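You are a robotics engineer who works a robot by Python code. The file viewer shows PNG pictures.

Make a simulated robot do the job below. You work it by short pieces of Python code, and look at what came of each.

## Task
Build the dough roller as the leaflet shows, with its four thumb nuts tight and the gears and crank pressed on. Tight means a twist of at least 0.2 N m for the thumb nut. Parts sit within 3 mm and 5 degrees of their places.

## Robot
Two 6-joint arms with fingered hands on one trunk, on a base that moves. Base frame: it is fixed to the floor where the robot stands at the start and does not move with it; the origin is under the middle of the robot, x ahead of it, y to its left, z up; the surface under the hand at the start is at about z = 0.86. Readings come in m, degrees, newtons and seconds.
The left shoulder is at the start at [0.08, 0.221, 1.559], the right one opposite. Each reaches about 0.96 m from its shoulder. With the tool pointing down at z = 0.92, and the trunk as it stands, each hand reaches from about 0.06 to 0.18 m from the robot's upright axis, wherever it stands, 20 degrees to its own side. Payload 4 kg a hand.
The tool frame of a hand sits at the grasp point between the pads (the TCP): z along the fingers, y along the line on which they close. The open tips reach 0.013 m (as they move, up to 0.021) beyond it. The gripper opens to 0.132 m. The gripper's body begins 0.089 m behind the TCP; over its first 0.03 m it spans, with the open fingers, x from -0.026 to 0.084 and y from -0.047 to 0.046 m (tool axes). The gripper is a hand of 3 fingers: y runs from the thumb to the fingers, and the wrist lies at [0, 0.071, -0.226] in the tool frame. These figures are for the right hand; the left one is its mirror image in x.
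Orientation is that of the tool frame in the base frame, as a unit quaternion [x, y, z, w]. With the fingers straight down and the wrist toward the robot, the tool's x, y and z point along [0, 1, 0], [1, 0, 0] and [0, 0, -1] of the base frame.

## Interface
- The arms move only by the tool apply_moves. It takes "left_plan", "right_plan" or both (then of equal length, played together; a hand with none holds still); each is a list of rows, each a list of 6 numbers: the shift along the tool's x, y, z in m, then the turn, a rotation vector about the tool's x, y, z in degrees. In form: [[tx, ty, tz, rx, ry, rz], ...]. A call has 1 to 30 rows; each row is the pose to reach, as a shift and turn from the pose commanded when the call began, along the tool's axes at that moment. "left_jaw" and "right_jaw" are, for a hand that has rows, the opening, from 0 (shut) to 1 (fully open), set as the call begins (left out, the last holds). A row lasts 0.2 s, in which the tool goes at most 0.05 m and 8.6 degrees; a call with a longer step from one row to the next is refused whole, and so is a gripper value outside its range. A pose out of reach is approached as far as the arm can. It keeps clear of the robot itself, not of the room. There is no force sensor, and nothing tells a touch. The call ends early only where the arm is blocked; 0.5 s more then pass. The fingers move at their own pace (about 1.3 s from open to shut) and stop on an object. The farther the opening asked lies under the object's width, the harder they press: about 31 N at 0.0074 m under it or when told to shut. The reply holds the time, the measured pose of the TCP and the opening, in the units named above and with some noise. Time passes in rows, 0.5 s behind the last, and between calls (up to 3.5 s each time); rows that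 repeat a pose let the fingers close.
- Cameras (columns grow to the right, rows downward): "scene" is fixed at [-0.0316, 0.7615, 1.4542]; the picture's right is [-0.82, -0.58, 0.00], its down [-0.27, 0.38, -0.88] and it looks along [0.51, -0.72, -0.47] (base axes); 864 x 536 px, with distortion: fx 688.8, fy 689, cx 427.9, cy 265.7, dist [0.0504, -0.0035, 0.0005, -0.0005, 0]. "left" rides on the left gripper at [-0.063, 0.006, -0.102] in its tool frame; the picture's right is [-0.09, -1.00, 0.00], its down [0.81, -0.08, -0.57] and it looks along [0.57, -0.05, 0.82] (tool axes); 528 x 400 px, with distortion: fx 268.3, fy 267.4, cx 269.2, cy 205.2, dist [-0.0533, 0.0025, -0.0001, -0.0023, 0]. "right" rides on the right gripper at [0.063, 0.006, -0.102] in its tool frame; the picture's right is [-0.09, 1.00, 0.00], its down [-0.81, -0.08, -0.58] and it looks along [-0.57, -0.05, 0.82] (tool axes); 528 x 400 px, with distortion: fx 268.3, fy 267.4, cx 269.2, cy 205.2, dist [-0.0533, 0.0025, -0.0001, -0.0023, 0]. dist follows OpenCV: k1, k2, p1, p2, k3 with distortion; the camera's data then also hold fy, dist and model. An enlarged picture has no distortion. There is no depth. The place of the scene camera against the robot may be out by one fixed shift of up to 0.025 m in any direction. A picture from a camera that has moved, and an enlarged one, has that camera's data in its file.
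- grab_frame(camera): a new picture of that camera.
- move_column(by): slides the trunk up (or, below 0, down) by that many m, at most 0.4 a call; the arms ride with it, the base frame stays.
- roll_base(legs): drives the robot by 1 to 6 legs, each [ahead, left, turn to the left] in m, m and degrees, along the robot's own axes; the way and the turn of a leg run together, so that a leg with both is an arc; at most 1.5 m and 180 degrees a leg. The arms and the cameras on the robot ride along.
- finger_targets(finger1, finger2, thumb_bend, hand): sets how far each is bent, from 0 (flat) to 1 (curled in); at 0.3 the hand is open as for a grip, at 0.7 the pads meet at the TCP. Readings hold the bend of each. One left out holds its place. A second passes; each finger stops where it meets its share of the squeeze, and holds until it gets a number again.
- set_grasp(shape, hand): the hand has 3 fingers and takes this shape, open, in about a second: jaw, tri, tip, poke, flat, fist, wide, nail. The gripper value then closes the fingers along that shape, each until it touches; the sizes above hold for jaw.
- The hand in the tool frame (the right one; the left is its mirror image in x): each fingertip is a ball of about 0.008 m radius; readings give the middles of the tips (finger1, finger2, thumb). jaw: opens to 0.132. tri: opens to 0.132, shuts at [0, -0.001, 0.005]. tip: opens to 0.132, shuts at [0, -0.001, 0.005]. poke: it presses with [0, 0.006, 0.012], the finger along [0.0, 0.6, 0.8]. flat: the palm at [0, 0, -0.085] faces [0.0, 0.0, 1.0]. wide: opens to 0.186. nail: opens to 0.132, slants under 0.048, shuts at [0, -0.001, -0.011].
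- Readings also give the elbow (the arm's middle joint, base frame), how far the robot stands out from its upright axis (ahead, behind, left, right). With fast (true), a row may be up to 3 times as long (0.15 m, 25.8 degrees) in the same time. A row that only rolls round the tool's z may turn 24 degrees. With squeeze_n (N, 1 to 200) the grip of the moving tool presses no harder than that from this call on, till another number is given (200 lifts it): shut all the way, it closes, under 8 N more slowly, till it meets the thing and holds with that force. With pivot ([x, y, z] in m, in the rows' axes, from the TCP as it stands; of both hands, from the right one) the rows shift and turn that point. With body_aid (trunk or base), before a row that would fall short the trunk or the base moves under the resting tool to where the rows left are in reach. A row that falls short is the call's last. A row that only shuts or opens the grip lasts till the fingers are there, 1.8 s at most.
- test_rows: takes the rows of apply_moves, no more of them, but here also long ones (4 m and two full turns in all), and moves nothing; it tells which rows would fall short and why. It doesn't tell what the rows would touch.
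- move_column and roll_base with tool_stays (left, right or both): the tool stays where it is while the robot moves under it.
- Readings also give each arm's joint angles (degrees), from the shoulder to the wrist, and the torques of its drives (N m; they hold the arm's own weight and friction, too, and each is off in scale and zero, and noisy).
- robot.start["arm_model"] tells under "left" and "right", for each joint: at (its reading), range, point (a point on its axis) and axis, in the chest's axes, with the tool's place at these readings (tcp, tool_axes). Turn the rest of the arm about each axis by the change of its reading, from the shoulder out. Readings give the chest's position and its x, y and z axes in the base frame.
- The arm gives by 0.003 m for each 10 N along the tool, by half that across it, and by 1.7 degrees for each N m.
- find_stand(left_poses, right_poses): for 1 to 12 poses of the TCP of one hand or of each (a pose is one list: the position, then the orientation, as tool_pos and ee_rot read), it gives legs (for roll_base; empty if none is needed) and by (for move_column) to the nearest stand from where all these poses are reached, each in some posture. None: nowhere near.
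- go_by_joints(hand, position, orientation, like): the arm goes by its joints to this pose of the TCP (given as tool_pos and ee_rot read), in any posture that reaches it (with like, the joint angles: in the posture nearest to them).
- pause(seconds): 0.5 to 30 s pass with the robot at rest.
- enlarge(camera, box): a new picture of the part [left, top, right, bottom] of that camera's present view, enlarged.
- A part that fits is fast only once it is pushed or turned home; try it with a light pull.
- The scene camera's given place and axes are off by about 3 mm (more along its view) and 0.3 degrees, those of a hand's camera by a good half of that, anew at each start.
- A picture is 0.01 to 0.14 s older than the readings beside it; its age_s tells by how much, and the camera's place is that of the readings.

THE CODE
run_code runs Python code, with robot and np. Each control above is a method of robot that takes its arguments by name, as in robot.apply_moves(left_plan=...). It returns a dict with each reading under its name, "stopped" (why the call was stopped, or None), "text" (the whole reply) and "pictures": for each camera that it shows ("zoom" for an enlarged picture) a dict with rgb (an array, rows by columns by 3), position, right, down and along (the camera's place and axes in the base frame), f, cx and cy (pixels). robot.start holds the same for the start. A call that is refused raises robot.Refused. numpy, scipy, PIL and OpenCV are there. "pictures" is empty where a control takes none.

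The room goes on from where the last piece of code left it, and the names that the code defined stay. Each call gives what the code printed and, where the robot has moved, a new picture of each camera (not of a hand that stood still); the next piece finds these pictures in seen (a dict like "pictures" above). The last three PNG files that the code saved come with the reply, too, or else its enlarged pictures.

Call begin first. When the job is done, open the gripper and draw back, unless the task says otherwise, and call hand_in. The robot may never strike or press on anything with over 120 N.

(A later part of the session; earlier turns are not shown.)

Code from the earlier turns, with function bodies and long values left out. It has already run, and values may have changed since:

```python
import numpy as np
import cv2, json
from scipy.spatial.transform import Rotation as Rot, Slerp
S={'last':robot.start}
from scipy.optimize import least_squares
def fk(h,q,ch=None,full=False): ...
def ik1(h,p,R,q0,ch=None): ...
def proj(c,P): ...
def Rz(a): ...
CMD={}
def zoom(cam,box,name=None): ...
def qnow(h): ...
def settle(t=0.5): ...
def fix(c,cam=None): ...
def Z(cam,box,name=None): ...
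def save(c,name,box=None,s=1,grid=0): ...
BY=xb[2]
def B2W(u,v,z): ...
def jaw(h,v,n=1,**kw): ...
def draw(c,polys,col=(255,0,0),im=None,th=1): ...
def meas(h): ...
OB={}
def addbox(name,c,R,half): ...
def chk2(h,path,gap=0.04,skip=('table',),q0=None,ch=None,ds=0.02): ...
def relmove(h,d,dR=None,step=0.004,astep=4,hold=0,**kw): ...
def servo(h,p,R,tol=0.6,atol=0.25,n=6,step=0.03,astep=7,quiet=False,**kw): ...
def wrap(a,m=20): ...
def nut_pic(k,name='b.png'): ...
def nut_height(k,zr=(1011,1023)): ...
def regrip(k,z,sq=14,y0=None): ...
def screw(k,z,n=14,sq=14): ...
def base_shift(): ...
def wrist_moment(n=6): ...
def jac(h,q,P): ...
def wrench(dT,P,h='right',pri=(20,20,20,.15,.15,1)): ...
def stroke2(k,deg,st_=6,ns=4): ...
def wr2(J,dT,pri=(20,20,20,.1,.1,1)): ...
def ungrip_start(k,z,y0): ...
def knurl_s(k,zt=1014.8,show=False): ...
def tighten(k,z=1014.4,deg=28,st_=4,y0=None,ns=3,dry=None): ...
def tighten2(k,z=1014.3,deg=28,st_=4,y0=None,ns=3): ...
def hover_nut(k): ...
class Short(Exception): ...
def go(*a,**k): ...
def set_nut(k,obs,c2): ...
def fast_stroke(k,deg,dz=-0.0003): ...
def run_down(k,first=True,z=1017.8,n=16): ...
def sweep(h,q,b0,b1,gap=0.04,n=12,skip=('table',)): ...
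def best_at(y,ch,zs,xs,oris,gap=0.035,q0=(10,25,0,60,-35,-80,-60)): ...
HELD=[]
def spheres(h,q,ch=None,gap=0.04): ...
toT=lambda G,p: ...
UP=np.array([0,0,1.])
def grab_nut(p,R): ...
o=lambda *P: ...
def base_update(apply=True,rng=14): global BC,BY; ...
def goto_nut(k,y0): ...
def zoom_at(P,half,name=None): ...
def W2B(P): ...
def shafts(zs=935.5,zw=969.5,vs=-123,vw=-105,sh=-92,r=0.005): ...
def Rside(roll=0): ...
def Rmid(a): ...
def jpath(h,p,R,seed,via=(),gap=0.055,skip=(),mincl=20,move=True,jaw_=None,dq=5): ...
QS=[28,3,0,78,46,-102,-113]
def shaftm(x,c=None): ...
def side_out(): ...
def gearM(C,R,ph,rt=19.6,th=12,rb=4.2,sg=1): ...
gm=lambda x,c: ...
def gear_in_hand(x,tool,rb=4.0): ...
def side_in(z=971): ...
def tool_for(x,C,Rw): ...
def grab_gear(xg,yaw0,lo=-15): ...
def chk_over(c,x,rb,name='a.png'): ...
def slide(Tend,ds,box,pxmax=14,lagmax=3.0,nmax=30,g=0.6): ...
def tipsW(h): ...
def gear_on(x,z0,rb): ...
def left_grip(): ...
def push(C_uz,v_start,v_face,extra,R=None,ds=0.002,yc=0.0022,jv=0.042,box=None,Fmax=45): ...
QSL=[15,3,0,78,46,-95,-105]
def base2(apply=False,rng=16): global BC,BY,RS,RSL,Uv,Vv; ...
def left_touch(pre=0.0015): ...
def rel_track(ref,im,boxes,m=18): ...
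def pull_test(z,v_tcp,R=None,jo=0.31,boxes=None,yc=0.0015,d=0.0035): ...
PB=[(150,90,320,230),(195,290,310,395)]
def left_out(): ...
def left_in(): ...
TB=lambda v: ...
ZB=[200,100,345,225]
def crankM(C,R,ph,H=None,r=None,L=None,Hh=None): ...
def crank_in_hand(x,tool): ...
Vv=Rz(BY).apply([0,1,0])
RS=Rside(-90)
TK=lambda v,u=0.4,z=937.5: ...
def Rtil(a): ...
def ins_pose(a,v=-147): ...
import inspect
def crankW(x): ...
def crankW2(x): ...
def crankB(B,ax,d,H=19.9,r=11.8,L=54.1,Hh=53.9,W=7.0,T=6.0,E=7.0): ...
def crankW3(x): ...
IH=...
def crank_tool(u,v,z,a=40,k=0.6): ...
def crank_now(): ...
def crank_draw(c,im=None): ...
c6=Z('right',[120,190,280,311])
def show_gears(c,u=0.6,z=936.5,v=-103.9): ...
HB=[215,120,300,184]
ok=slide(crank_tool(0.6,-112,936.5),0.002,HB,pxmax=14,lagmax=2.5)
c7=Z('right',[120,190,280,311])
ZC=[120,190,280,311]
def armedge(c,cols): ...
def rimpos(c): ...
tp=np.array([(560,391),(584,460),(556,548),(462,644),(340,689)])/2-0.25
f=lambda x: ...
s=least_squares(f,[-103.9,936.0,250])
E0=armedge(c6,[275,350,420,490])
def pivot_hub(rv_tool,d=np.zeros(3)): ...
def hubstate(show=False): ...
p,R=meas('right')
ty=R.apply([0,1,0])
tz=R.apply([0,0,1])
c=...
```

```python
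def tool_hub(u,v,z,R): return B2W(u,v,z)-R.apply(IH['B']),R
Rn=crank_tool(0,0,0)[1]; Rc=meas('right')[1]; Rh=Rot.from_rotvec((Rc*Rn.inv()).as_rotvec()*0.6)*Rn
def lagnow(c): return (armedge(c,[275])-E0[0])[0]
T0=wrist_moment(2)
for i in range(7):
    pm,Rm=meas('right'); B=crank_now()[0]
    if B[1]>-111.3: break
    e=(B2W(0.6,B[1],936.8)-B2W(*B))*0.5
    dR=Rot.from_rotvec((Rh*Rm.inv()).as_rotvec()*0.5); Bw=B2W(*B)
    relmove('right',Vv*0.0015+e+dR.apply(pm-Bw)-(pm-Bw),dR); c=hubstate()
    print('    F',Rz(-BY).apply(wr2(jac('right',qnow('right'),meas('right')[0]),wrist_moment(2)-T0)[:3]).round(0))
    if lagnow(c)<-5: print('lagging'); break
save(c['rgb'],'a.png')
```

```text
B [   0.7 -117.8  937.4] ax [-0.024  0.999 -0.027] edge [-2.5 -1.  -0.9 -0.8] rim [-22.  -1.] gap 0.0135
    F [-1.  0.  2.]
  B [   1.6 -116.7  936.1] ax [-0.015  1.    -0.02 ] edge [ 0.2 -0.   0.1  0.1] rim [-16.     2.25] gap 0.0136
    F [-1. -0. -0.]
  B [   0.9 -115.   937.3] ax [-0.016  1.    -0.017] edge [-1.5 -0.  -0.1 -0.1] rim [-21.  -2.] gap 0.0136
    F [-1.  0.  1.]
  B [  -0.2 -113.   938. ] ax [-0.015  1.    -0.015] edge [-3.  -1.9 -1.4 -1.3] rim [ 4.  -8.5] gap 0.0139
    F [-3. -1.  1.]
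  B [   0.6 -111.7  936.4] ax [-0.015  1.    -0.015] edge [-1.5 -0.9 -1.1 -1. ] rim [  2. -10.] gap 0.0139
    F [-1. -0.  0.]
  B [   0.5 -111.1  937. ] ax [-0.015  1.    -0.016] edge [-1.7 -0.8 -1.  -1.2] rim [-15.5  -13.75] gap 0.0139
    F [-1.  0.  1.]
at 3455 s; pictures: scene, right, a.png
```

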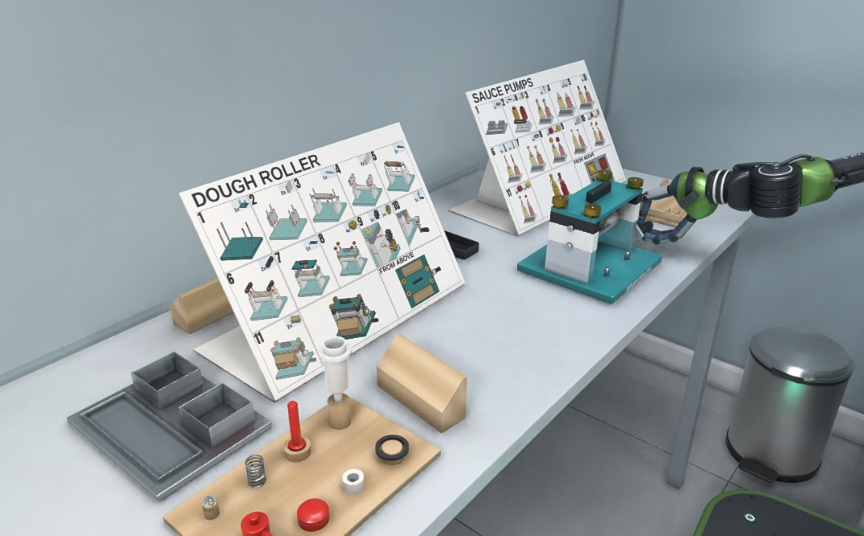

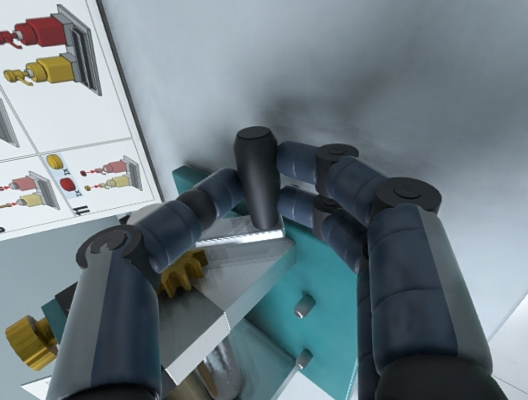

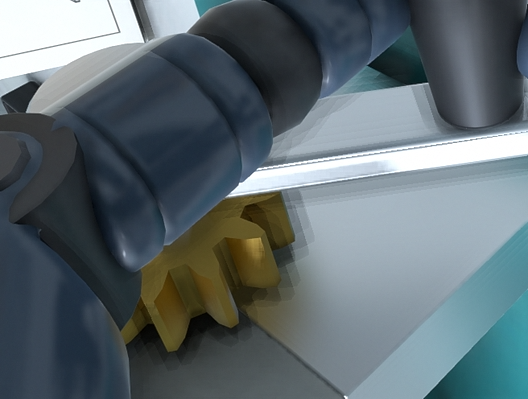

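```python
def gearv(c,guess=-103.9):
    pass
for i in range(5):
    pm,Rm=meas('right'); B=crank_now()[0]
    if B[1]>-106: break
    e=(B2W(0.6,B[1],936.8)-B2W(*B))*0.4
    relmove('right',Vv*0.0012+e); c=hubstate()
    print('    F',Rz(-BY).apply(wr2(jac('right',qnow('right'),meas('right')[0]),wrist_moment(2)-T0)[:3]).round(0))
    if lagnow(c)<-5: print('lagging'); break
save(crank_draw(c,show_gears(c,0.43,936.4,-104)),'a.png')
```

```text
B [   0.8 -109.7  936.7] ax [-0.015  1.    -0.017] edge [-2.5 -1.  -1.  -1. ] rim [-16.   -1.5] gap 0.0139
    F [1. 1. 1.]
  B [   0.5 -107.9  936.3] ax [-0.015  1.    -0.016] edge [-2.7 -1.8 -1.1 -1. ] rim [-22.  -3.] gap 0.0139
    F [-1. -0.  1.]
  B [   0.9 -106.3  937.7] ax [-0.015  1.    -0.016] edge [-3.7 -1.9 -1.9 -1. ] rim [-21.25  -4.75] gap 0.0139
    F [-1.  1.  2.]
  B [   0.5 -106.   936.4] ax [-0.015  1.    -0.017] edge [-5.7 -3.9 -2.  -1. ] rim [-21.5  -8. ] gap 0.0139
    F [-1.  2.  2.]
lagging
at 3461 s; pictures: scene, right, a.png
```

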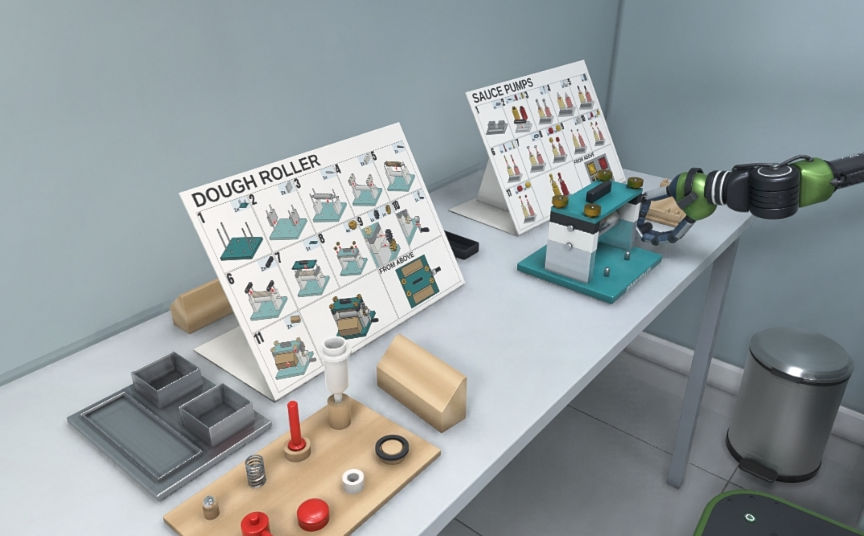

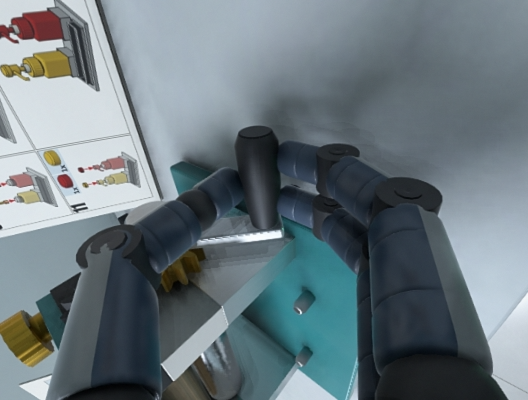

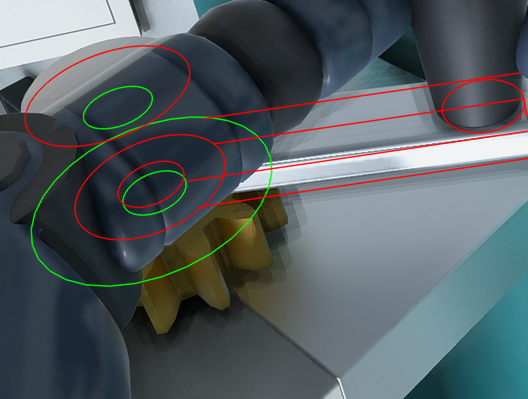

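```python
CMD['right']=meas('right')
g=jaw('right',0.19,n=4); HELD[:]=[]; settle(); print(g,S['last']['right_finger_gap'],S['last']['right_fingertips'])
c=Z('right',[110,100,330,267],'a.png')
```

```text
0.0246 0.0246 [[0.0123, 0.0199, 0.0069], [-0.012, 0.0196, 0.0046], [-0.0001, -0.021, 0.004]]
at 3463 s; pictures: scene, right, a.png
```

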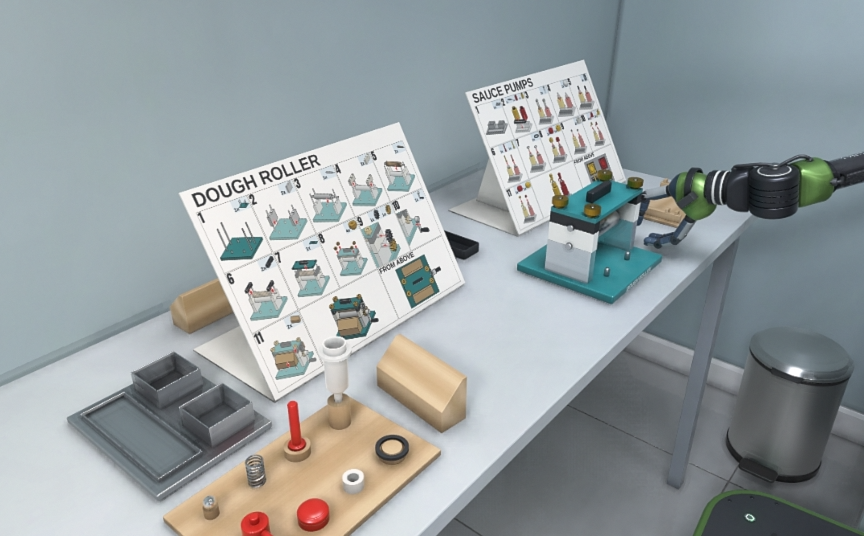

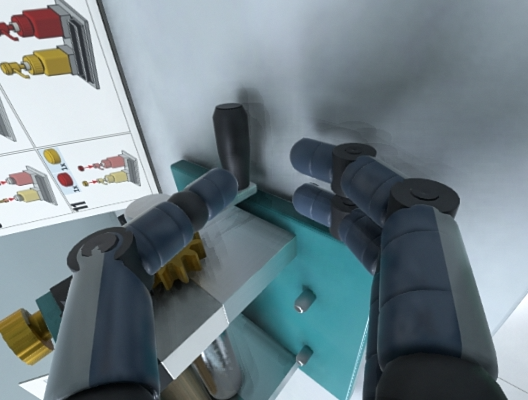

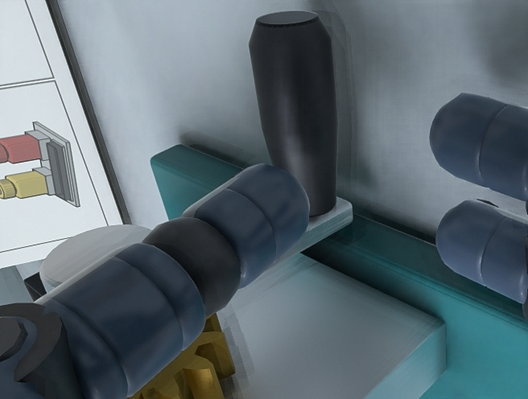

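```python
p,R=meas('right'); CMD['right']=(p,R)
pa=[(p+R.apply([0,0.004,-0.02]),R),(p+R.apply([0,0.006,-0.05]),R)]
print(chk2('right',pa,gap=0.025,skip=()))
go('right',pa,step=0.008,quiet=True); settle()
c8=zoom_at(B2W(0,-125,915),85); 
M=crankB(B2W(0.5,-107.5,936.6),Vv,-UP,L=54.78,Hh=53.6,W=7.36,T=6.18); save(draw(c8,sum(M.values(),[])),'a.png'); save(c8['rgb'],'b.png')
```

```text
[ 0.304 -0.444  0.915] q [-49. -21.   0. 102. -85. -52. -86.] err 0.0 margin 45 clear (23, 'plate', 'fing')
   [ 0.284 -0.443  0.936] q [-53. -23.   0. 107. -82. -56. -89.] err 0.0 margin 40 clear (31, 'asm', 'fing')
(np.float64(7.678481386842077e-13), 23, array([-52.8252, -23.4499,   0.    , 107.014 , -82.4164, -56.2559, -88.7272]))
at 3465 s; pictures: scene, right, a.png, b.png
```

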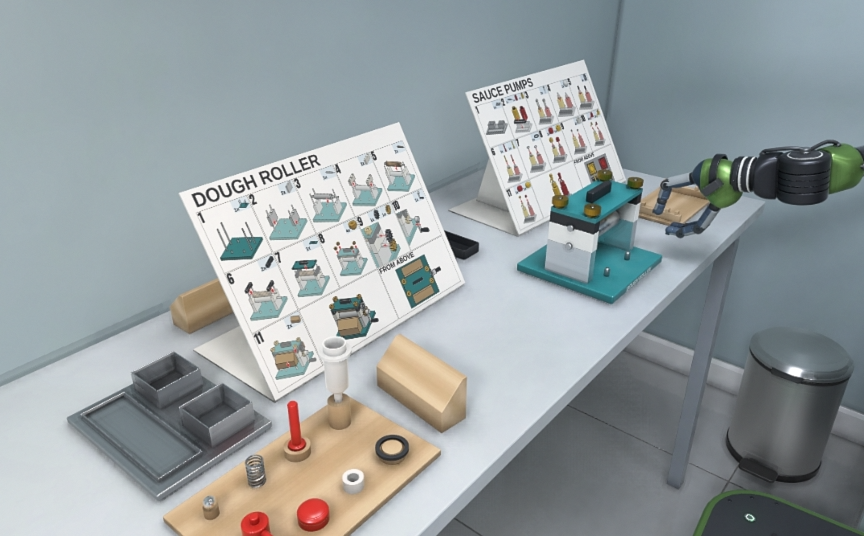

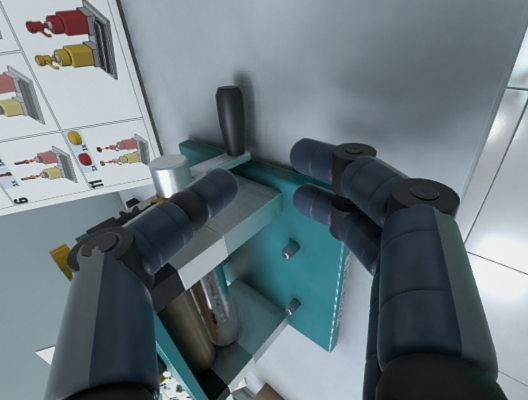

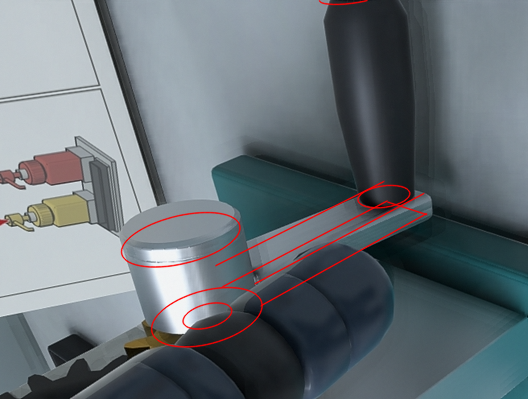

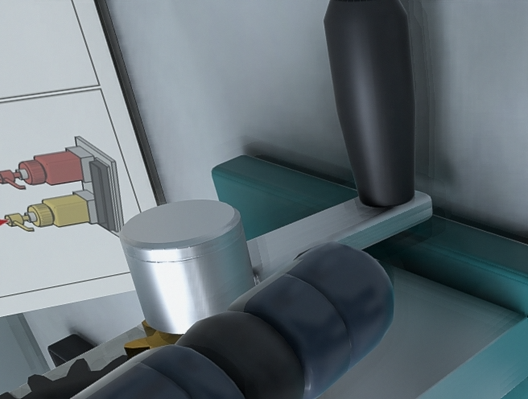

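```python
print([o[0] if isinstance(o,(list,tuple)) else o for o in OB]); print(QS,QSL)
p,R=meas('right'); CMD['right']=(p,R)
pa=[(B2W(-85,-160,985),R),(B2W(-70,-200,1040),R)]
print(chk2('right',pa,gap=0.025,skip=()))
```

```text
['leaf1', 'stand1', 'leaf2', 'stand2', 'wall', 'table', 'bottle', 'asm', 'plate', 'btray', 'mtray', 'wedge2', 'wedge1', 'pumpkit', 'cradle', 'shaft', 'gears']
[28, 3, 0, 78, 46, -102, -113] [15, 3, 0, 78, 46, -95, -105]
   [ 0.275 -0.466  0.985] q [-51. -28.   0. 118. -78. -55. -97.] err 0.0 margin 29 clear (43, 'asm', 'fing')
   [ 0.287 -0.507  1.04 ] q [ -39.  -32.    0.  129.  -69.  -46. -110.] err 0.0 margin 18 clear (67, 'asm', 'fing')
(np.float64(1.0908011497425125e-08), 43, array([ -39.1349,  -32.1143,    0.    ,  129.4972,  -68.7592,  -46.2796, -110.143 ]))
at 3465 s; pictures: none, as the robot has not moved
```

```python
go('right',pa,step=0.02,quiet=True)
addbox('crankhub',B2W(0.5,-119,937),Rz(BY),[0.012,0.012,0.012]); addbox('crankarm',B2W(0.5,-112,905),Rz(BY),[0.009,0.005,0.032]); addbox('crankhandle',B2W(0.5,-138,882),Rz(BY),[0.011,0.027,0.009])
print(base2())
for via in ([],[[14,0,0,120,5,-105,-125]],[[-10,-10,0,120,-30,-80,-120],[14,0,0,110,10,-100,-120]]):
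    jpath('right',B2W(0,-205,1010),RS*Rz(-10),QS,via=via,gap=0.025,move=False)
qs,e=ik1('right',B2W(0,-205,1010),RS*Rz(-10),QS)
for dl in (0,-15,-30,-45,-60):
    R=RS*Rz(dl); print(dl); chk2('right',[(B2W(0.4,-160,975),R),(B2W(0.4,-145,937.5),R),(B2W(0.4,-140,937.5),R)],gap=0.003,skip=('crankhub','shaft'),q0=qs)
```

```text
(array([ 0.05, -0.01, -0.01]), array([0. , 0.1, 0. , 0.3, 0. , 0. ]))
q1 [  20.    3.    0.   86.   50.  -94. -108.] margin 18 clear (2, 'table', 'tip') range [ 0.28 -0.52  0.88] [ 0.36 -0.48  1.02] 25
not moved
q1 [  20.    3.    0.   86.   50.  -94. -108.] margin 10 clear (71, 'cradle', 'fing') range [ 0.29 -0.6   0.99] [ 0.36 -0.52  1.04] 27
not moved
q1 [  20.    3.    0.   86.   50.  -94. -108.] margin 15 clear (63, 'cradle', 'tip') range [ 0.3  -0.58  0.97] [ 0.36 -0.52  1.03] 28
not moved
0
   [ 0.361 -0.473  0.975] q [  13.    5.    0.   78.   49.  -92. -101.] err 0.0 margin 21 clear (40, 'crankarm', 'tip')
   [ 0.362 -0.458  0.938] q [  11.    6.    0.   70.   50.  -86. -105.] err 0.0 margin 25 clear (5, 'crankhandle', 'fing')
   [ 0.362 -0.453  0.938] q [  11.    6.    0.   70.   50.  -85. -104.] err 0.0 margin 30 clear (1, 'crankhandle', 'fing')
-15
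   [ 0.361 -0.473  0.975] q [  14.    2.    0.   81.   52.  -83. -113.] err 0.0 margin 24 clear (40, 'crankarm', 'tip')
   [ 0.362 -0.458  0.938] q [  12.    3.    0.   73.   53.  -77. -117.] err 0.0 margin 34 clear (6, 'crankhandle', 'fing')
   [ 0.362 -0.453  0.938] q [  11.    3.    0.   73.   53.  -76. -117.] err 0.0 margin 39 clear (2, 'crankhandle', 'fing')
-30
   [ 0.361 -0.473  0.975] q [  14.   -1.    0.   82.   57.  -74. -126.] err 0.0 margin 26 clear (35, 'cradle', 'cam')
   [ 0.362 -0.458  0.938] q [  12.    1.    0.   74.   59.  -69. -131.] err 0.0 margin 41 clear (9, 'cradle', 'cam')
   [ 0.362 -0.453  0.938] q [  11.    1.    0.   74.   59.  -68. -131.] err 0.0 margin 41 clear (7, 'crankhandle', 'fing')
-45
   [ 0.361 -0.473  0.975] q [  15.   -2.    0.   82.   65.  -67. -142.] err 0.0 margin 25 clear (21, 'cradle', 'cam')
   [ 0.362 -0.458  0.938] q [  12.   -1.    0.   74.   68.  -62. -148.] err 0.0 margin 24 clear (2, 'cradle', 'cam')
   [ 0.362 -0.453  0.938] q [  11.   -1.    0.   74.   68.  -61. -148.] err 0.0 margin 24 clear (7, 'cradle', 'cam')
-60
   [ 0.361 -0.473  0.975] q [  15.   -3.    0.   81.   75.  -62. -160.] err 0.0 margin 12 clear (9, 'cradle', 'cam')
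   [ 0.362 -0.458  0.938] q [  12.   -1.    0.   72.   80.  -58. -168.] err 0.0 margin 4 clear (-2, 'cradle', 'cam')
   [ 0.362 -0.453  0.938] q [  12.   -1.    0.   72.   80.  -57. -167.] err 0.0 margin 5 clear (1, 'table', 'cam')
at 3467 s; pictures: scene, right, 10583_zoom.png
```

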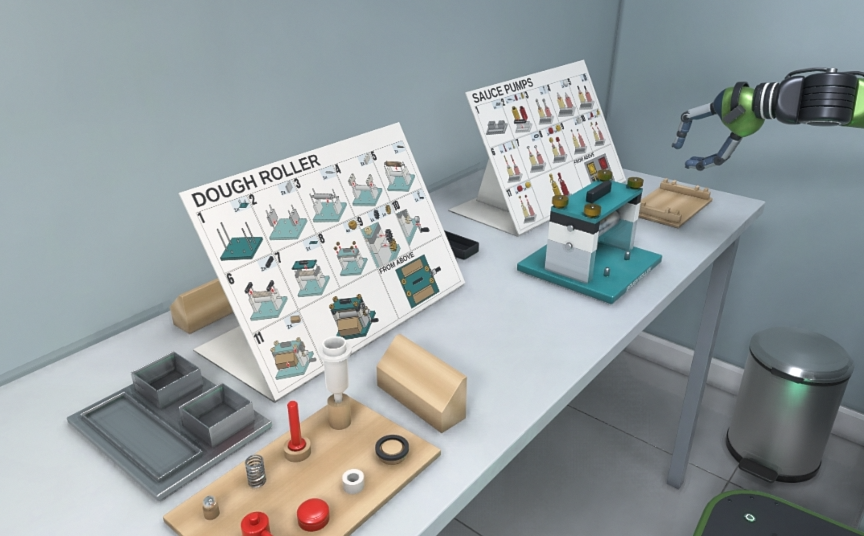

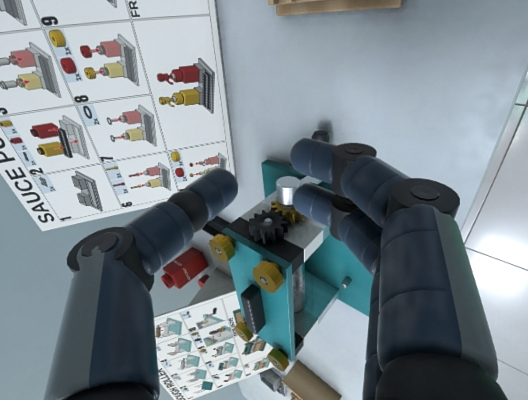

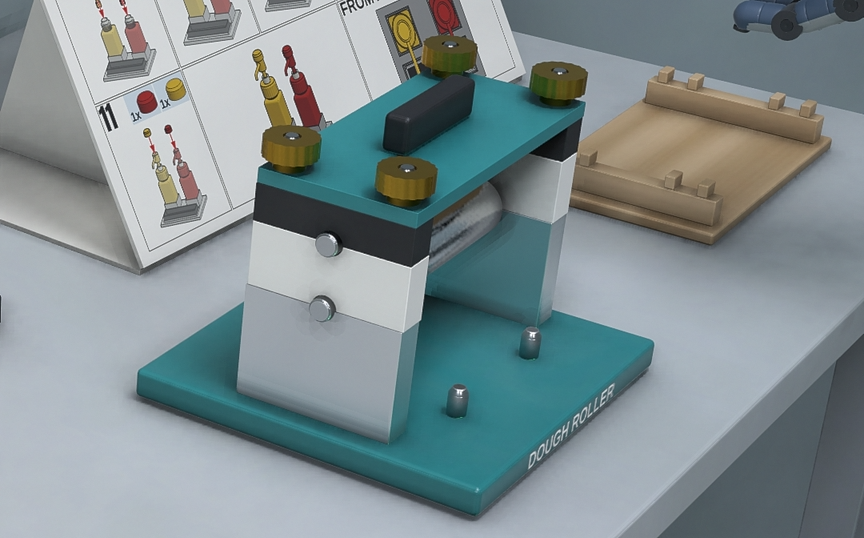

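```python
assert jpath('right',B2W(0,-205,1010),RS*Rz(-10),QS,via=[[-10,-12,0,122,-28,-80,-122],[14,0,0,112,10,-100,-120]],gap=0.025,jaw_=0.02)
P,Q=fk('left',np.array([35,40,0,120,10,-100,-100.]))
jpath('left',P,Rot.from_matrix(Q),[35,40,0,120,10,-100,-100],gap=0.01,mincl=25,move=False)
c9=zoom_at(B2W(0,-125,915),85); 
M=crankB(B2W(0.5,-110,936.6),Vv,-UP,L=54.78,Hh=53.6,W=7.36,T=6.18); save(draw(c9,sum(M.values(),[])),'a.png'); save(c9['rgb'],'b.png')
```

```text
q1 [  20.    3.    0.   86.   50.  -94. -108.] margin 15 clear (67, 'cradle', 'fing') range [ 0.29 -0.58  0.98] [ 0.36 -0.52  1.03] 29
q1 [  35.   40.    0.  120.   10. -100. -100.] margin 14 clear (261, 'asm', 'elbow') range [0.45 0.06 1.43] [0.52 0.09 1.9 ] 12
not moved
at 3473 s; pictures: scene, right, a.png, b.png
```

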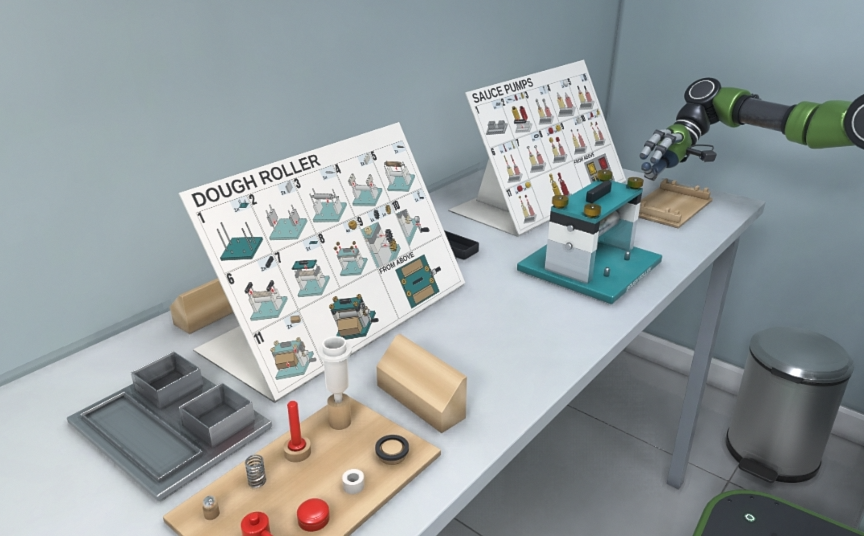

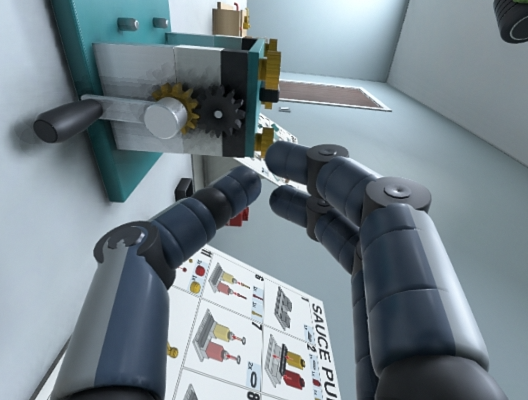

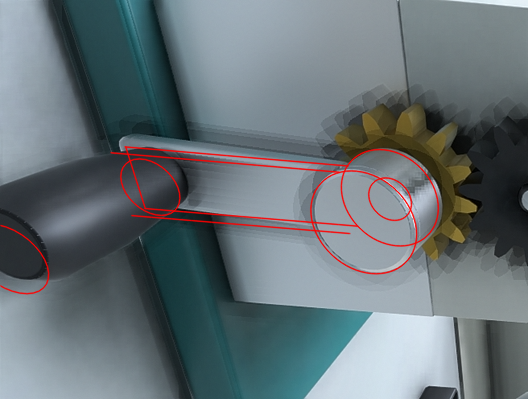

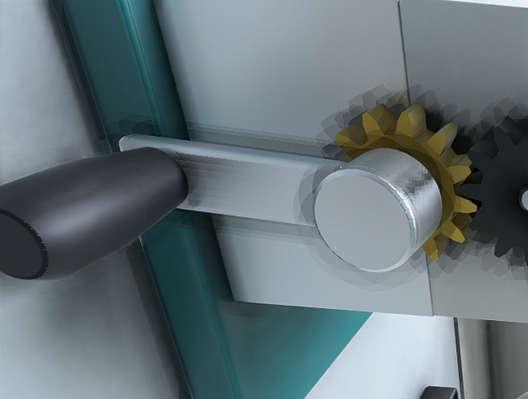

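```python
assert jpath('left',P,Rot.from_matrix(Q),[35,40,0,120,10,-100,-100],gap=0.01,mincl=25)
left_in()
```

```text
q1 [  35.   40.    0.  120.   10. -100. -100.] margin 14 clear (261, 'asm', 'elbow') range [0.45 0.06 1.43] [0.52 0.09 1.9 ] 12
q1 [  28.   27.    0.   52.   42. -106. -120.] margin 9 clear (68, 'asm', 'tip') range [ 0.4  -0.14  1.01] [0.5  0.05 1.37] 19
left at [ 0.4042 -0.2066  0.9558] off [0.  0.4 0.8] 0.24 n 2 gap 0.0076 q [21.1, 25.0, 0.0, 46.2, 43.8, -96.1, -121.5]
  rem 5.2 lat [ 0.6 -0.  -1.3] lag 1.0 slip (0, 0) [15.84, 6.82]
  rem 1.4 lat [ 0.3 -0.   0.7] lag -0.8 slip (0, 0) [15.09, 7.49]
  rem 2.3 lat [ 1.4 -0.1 -0.6] lag 1.8 slip (0, 0) [13.95, 7.22]
  rem 1.8 lat [ 1.  -0.1 -0.3] lag 3.3 slip (0, 0) [13.44, 5.82]
  guard stop
[ 23.2 103.1 954.9] [-4.52, 12.04, 1.87, 6.81, 0.86, -1.39, 0.03] (array([ 0.03, -0.01, -0.02]), array([ 0. , 12. ,  0.1,  0.3,  0. ,  0.1]))
at 3491 s; pictures: scene, left, 10605_zoom.png
```

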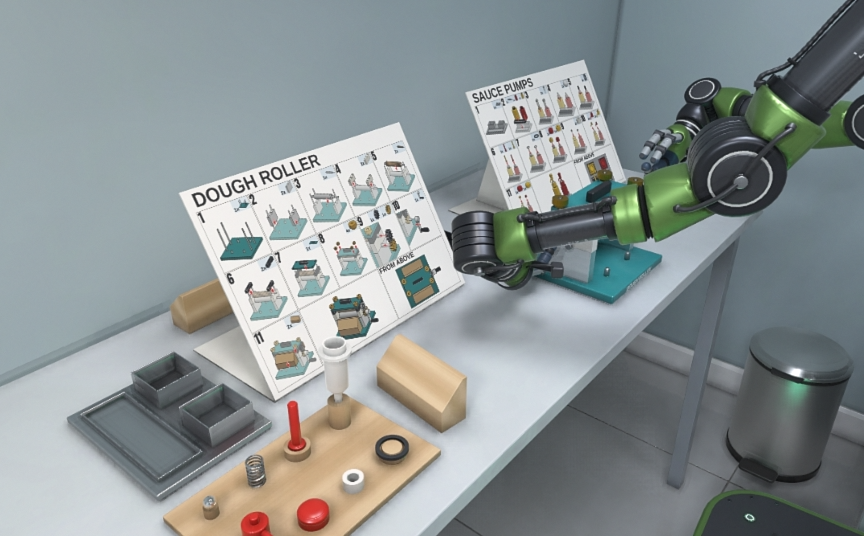

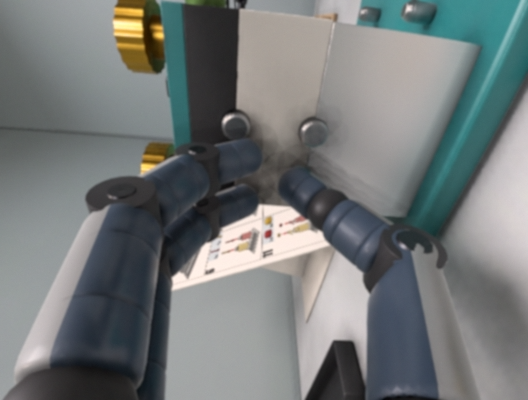

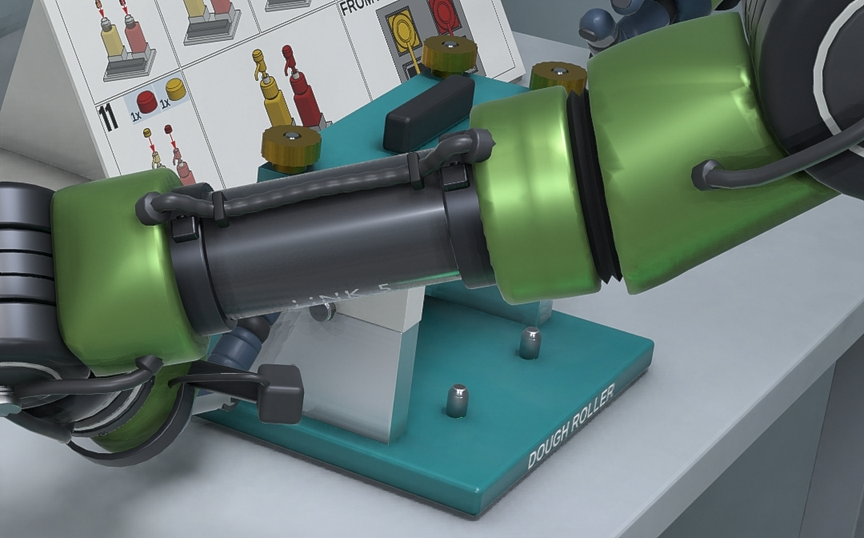

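```python
RP=RS*Rz(-24)
def hubpose(v,z=937.3,u=0.5,R=None): R=R or RP; return B2W(u,v,z)-R.apply([0,0.0015,0]),R
pa=[(B2W(0.4,-165,985),RP),(B2W(0.4,-152,960),RP),hubpose(-149)]
e,cl,q=chk2('right',pa+[hubpose(-140)],gap=0.003,skip=('crankhub','shaft'))
CMD['right']=meas('right'); go('right',pa,step=0.012,quiet=True); servo('right',*pa[-1],n=2,step=0.003)
print(S['last']['right_fingertips'])
c=zoom_at(B2W(0,-125,925),80); save(c['rgb'],'a.png')
```

```text
[ 0.36  -0.478  0.985] q [  15.   -0.    0.   84.   55.  -79. -120.] err 0.0 margin 26 clear (48, 'gears', 'tip')
   [ 0.361 -0.465  0.96 ] q [  13.    0.    0.   79.   55.  -75. -122.] err 0.0 margin 38 clear (25, 'crankarm', 'tip')
   [ 0.362 -0.462  0.936] q [  12.    2.    0.   73.   56.  -72. -126.] err 0.0 margin 41 clear (8, 'crankhandle', 'fing')
   [ 0.363 -0.453  0.936] q [  11.    2.    0.   74.   57.  -71. -125.] err 0.0 margin 44 clear (3, 'crankhandle', 'fing')
right at [ 0.3611 -0.4634  0.9352] off [-1.1 -0.9 -0.7] 0.25 n 2 gap 0.0032 q [12.8, 1.3, 0.0, 73.9, 56.7, -72.7, -126.1]
[[0.0115, 0.0087, 0.0046], [-0.0124, 0.0085, 0.0049], [-0.0006, -0.0094, 0.0038]]
at 3495 s; pictures: scene, right, left, a.png
```

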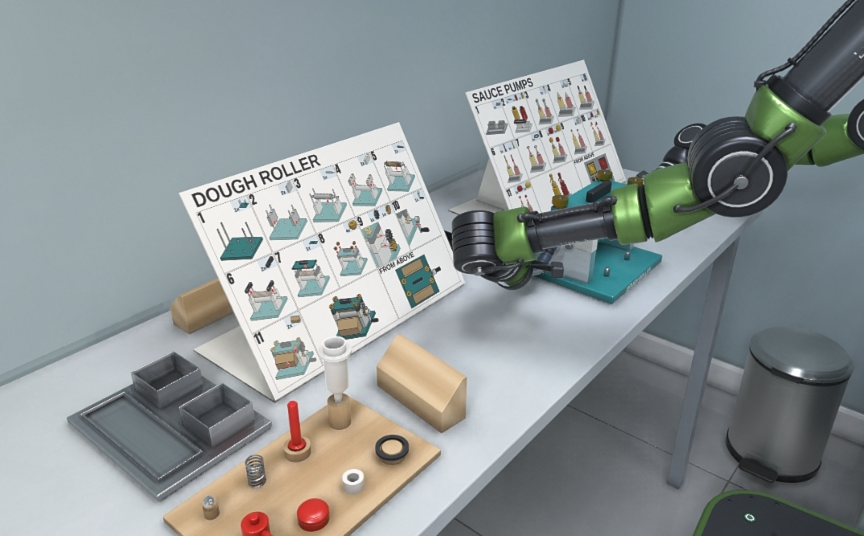

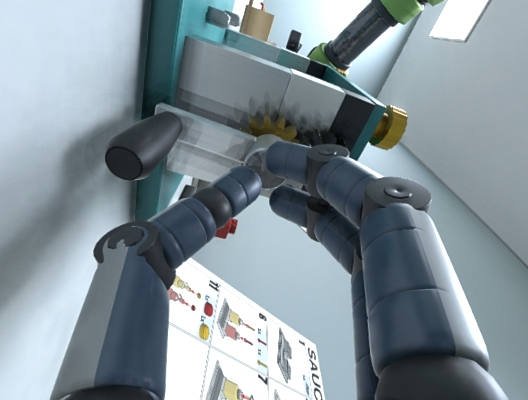

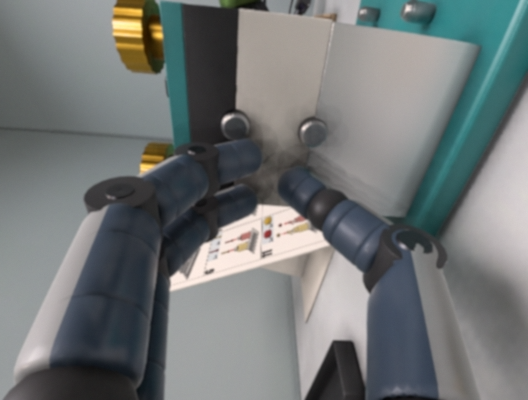

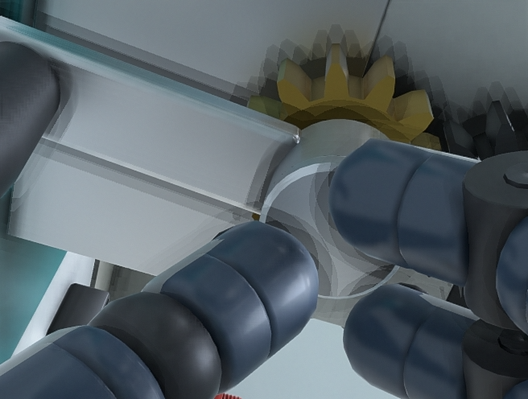

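```python
servo('right',*hubpose(-148),n=2,step=0.003)
PBX=[170,80,350,216]
cpre=Z('right',PBX); ppre=meas('right'); T0=wrist_moment(2); p0=meas('right')[0]; tot=0; log=[]
tgt=hubpose(-140)[0]
for i in range(16):
    pm,Rm=meas('right'); e=(tgt-pm); e=e-Vv*(e@Vv); lag=tot-(pm-p0)@Vv
    relmove('right',Vv*0.002+(e*0.5 if lag<0.003 else 0)); tot+=0.002
    pm,Rm=meas('right'); F=Rz(-BY).apply(wr2(jac('right',qnow('right'),pm),wrist_moment(2)-T0)[:3]); lag=(tot-(pm-p0)@Vv)*1000
    c=fix(zoom('right',PBX),'right'); log.append(c)
    print(i,'tcp',W2B(pm),'lag %.1f'%lag,'F',F.round(0),'tips',np.round(np.array(S['last']['right_fingertips'])[:,1:]*1000,0).tolist(),'L',W2B(meas('left')[0])[1])
    if F[1]>36 or lag>13 or W2B(pm)[1]>-131: break
save(np.hstack([cpre['rgb'],log[-1]['rgb']]),'a.png'); print(base2())
```

```text
right at [ 0.3629 -0.4618  0.9366] off [ 0.6 -0.4  0.7] 0.17 n 2 gap 0.0032 q [12.6, 1.4, 0.0, 74.2, 56.4, -72.6, -125.7]
0 tcp [   1.6 -146.1  936.4] lag -0.3 F [ 0. -1. -0.] tips [[9.0, 5.0], [8.0, 5.0], [-9.0, 4.0]] L 103.2
1 tcp [   1.4 -144.9  935.5] lag 0.6 F [ 1. -1.  0.] tips [[9.0, 5.0], [8.0, 5.0], [-9.0, 4.0]] L 102.9
2 tcp [   2.  -142.1  935.3] lag -0.2 F [ 0. -1.  0.] tips [[9.0, 5.0], [8.0, 5.0], [-9.0, 4.0]] L 103.1
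3 tcp [   2.7 -140.8  936.5] lag 0.5 F [0. 0. 0.] tips [[9.0, 5.0], [8.0, 5.0], [-9.0, 4.0]] L 103.1
4 tcp [   1.9 -141.4  936. ] lag 3.0 F [-0.  5. -2.] tips [[9.0, 5.0], [8.0, 5.0], [-9.0, 4.0]] L 103.1
5 tcp [   2.  -141.2  936.6] lag 4.8 F [ 0.  8. -3.] tips [[9.0, 5.0], [8.0, 5.0], [-9.0, 4.0]] L 103.2
6 tcp [   2.2 -141.3  934.9] lag 7.0 F [ 1. 13. -3.] tips [[9.0, 5.0], [8.0, 5.0], [-9.0, 4.0]] L 103.1
7 tcp [   1.9 -140.9  936.1] lag 8.6 F [ 2. 18. -4.] tips [[9.0, 5.0], [8.0, 5.0], [-9.0, 4.0]] L 102.9
8 tcp [   1.5 -141.4  936.1] lag 11.0 F [ 2. 23. -5.] tips [[9.0, 5.0], [8.0, 5.0], [-9.0, 4.0]] L 102.9
9 tcp [   1.4 -141.2  936.3] lag 12.8 F [ 2. 26. -5.] tips [[9.0, 5.0], [8.0, 5.0], [-9.0, 4.0]] L 102.9
10 tcp [   1.9 -140.2  936. ] lag 13.9 F [ 3. 31. -6.] tips [[9.0, 5.0], [8.0, 5.0], [-9.0, 4.0]] L 104.9
(array([-0.02, -0.16, -0.05]), array([ 0.1, 16. ,  0.1,  0.3,  0.3,  0.6]))
at 3516 s; pictures: scene, right, left, a.png
```

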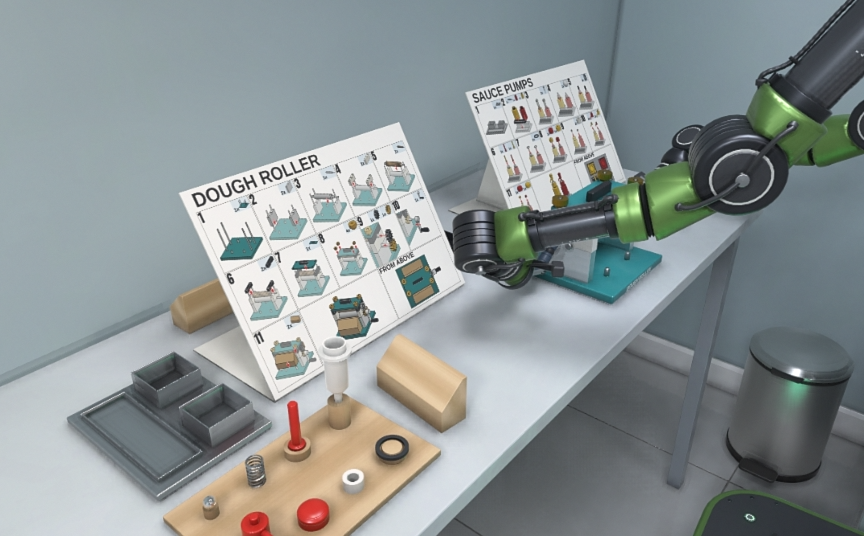

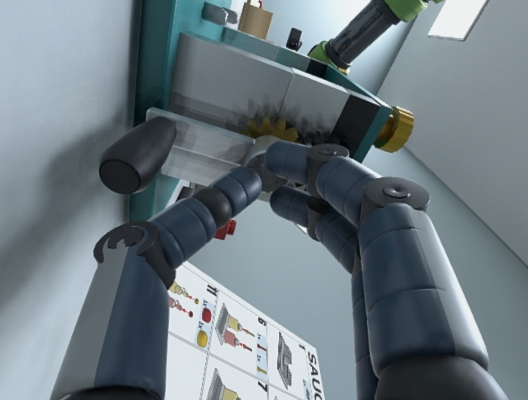

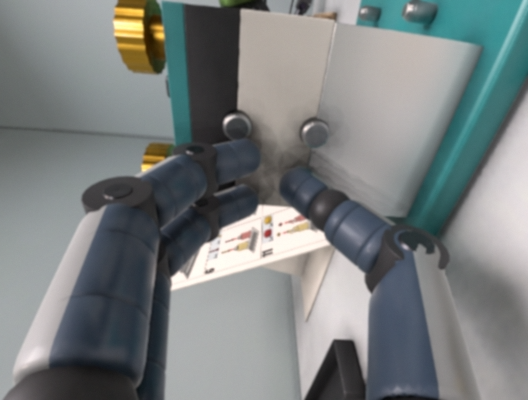

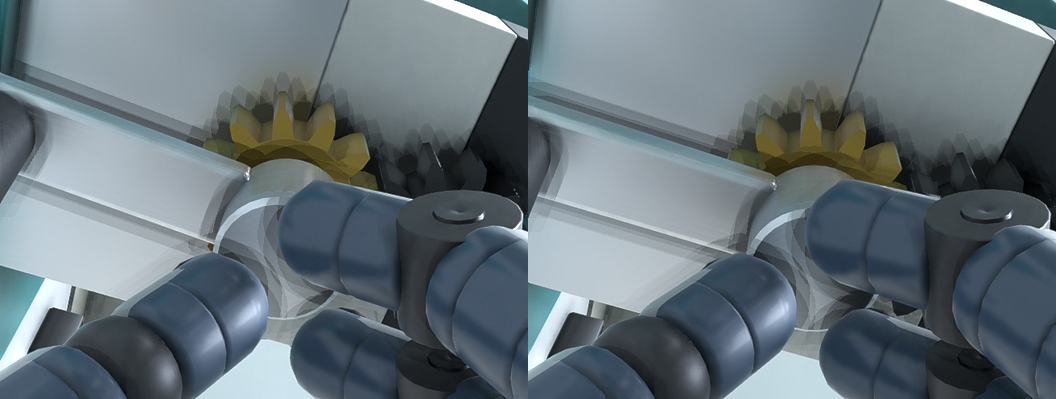

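```python
print('L',W2B(meas('left')[0]),S['last']['left_joint torques'],S['last'].get('chest'))
robot.pause(seconds=0.5); settle(); print('L',W2B(meas('left')[0]),'R',W2B(meas('right')[0]))
if W2B(meas('left')[0])[1]>103.8: relmove('left',-Vv*0.002); print('L',W2B(meas('left')[0]),S['last']['left_joint torques'])
for i in range(4):
    relmove('right',Vv*0.002); tot+=0.002
    pm,Rm=meas('right'); F=Rz(-BY).apply(wr2(jac('right',qnow('right'),pm),wrist_moment(2)-T0)[:3]); lag=(tot-(pm-p0)@Vv)*1000
    c=fix(zoom('right',PBX),'right'); log.append(c)
    print(i,'tcp',W2B(pm),'lag %.1f'%lag,'F',F.round(0),'tips',np.round(np.array(S['last']['right_fingertips'])[:,1:]*1000,0).tolist(),'L',W2B(meas('left')[0])[1],base2()[0])
    if F[1]>41 or W2B(pm)[1]>-134: break
save(np.vstack([np.hstack([log[4]['rgb'],log[9]['rgb']]),np.hstack([log[10]['rgb'],log[-1]['rgb']])]),'a.png')
```

```text
L [ 23.  104.9 956.2] [-7.5, 11.72, 1.72, 5.3, 1.65, -1.8, -0.03] None
L [ 23.  105.1 956.2] R [   1.9 -140.1  936. ]
L [ 23.  105.1 956.1] [-9.26, 10.18, 1.76, 5.86, 1.81, -1.79, 0.06]
0 tcp [   1.7 -139.9  936.5] lag 15.5 F [ 3. 34. -5.] tips [[10.0, 5.0], [8.0, 5.0], [-9.0, 4.0]] L 104.3 [-0.01 -0.17 -0.05]
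1 tcp [   1.3 -139.9  936.3] lag 17.5 F [ 3. 42. -6.] tips [[10.0, 5.0], [8.0, 5.0], [-9.0, 4.0]] L 103.8 [-0.02 -0.14 -0.05]
at 3521 s; pictures: scene, left, a.png
```

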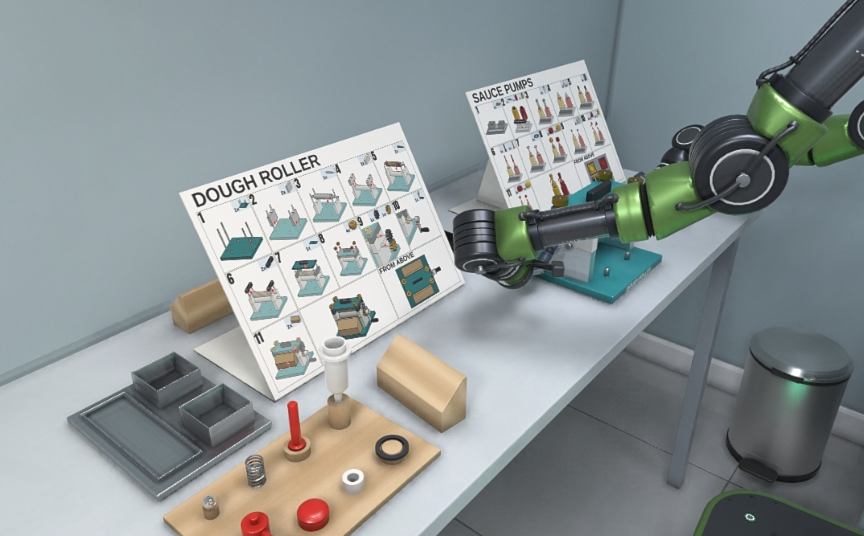

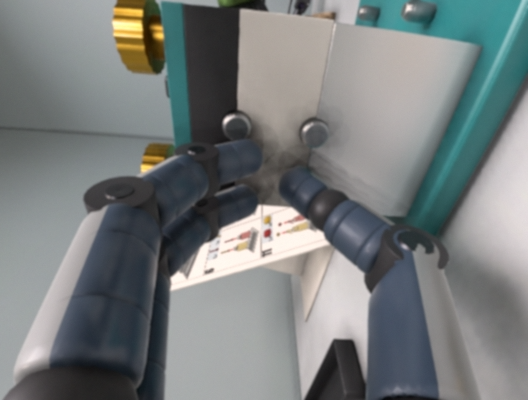

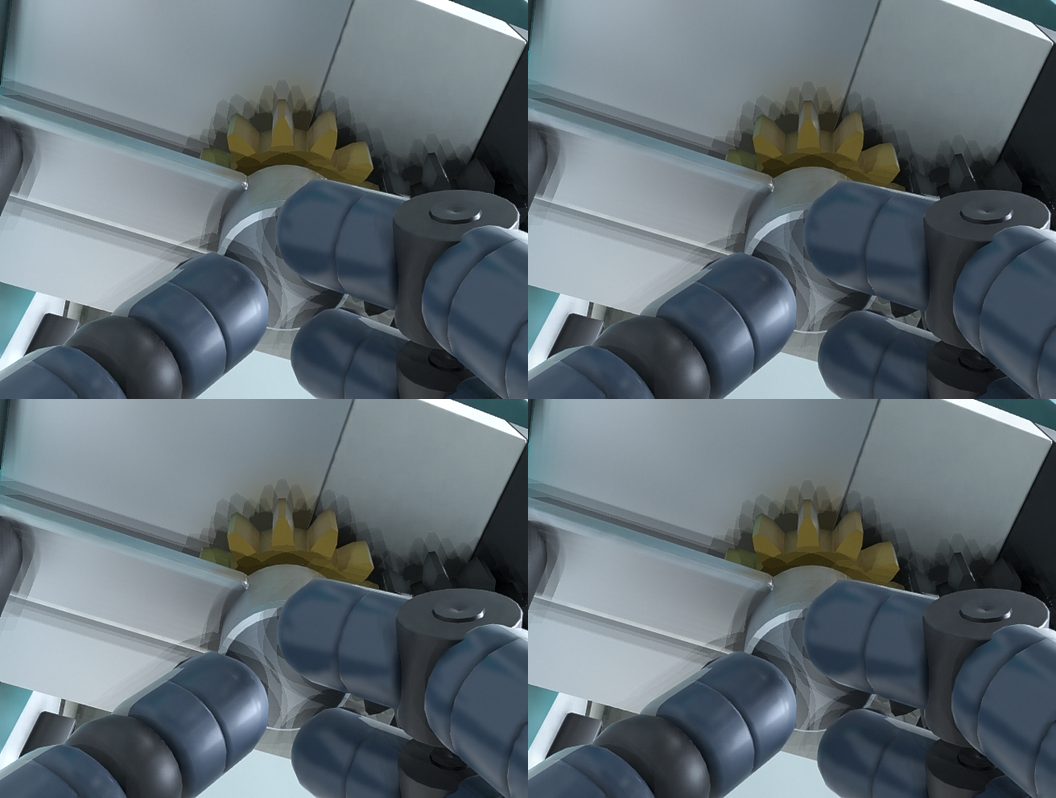

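```python
relmove('right',-Vv*0.010,step=0.004); relmove('left',Vv*0.002); relmove('right',-Vv*0.012,step=0.004)
print(W2B(meas('right')[0]),W2B(meas('left')[0]),S['last']['left_joint torques'])
servo('right',*ppre,n=3,step=0.003)
cpost=Z('right',PBX); save(np.hstack([cpre['rgb'],cpost['rgb']]),'a.png'); print(base2())
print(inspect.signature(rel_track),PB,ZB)
```

```text
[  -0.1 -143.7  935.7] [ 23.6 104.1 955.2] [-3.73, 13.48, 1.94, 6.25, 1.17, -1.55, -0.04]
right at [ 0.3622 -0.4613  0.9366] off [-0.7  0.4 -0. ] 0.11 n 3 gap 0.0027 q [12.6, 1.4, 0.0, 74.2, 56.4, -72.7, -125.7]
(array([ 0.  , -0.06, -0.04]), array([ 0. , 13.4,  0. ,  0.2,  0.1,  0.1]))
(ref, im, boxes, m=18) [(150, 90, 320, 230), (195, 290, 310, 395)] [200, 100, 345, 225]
at 3527 s; pictures: scene, right, left, a.png
```

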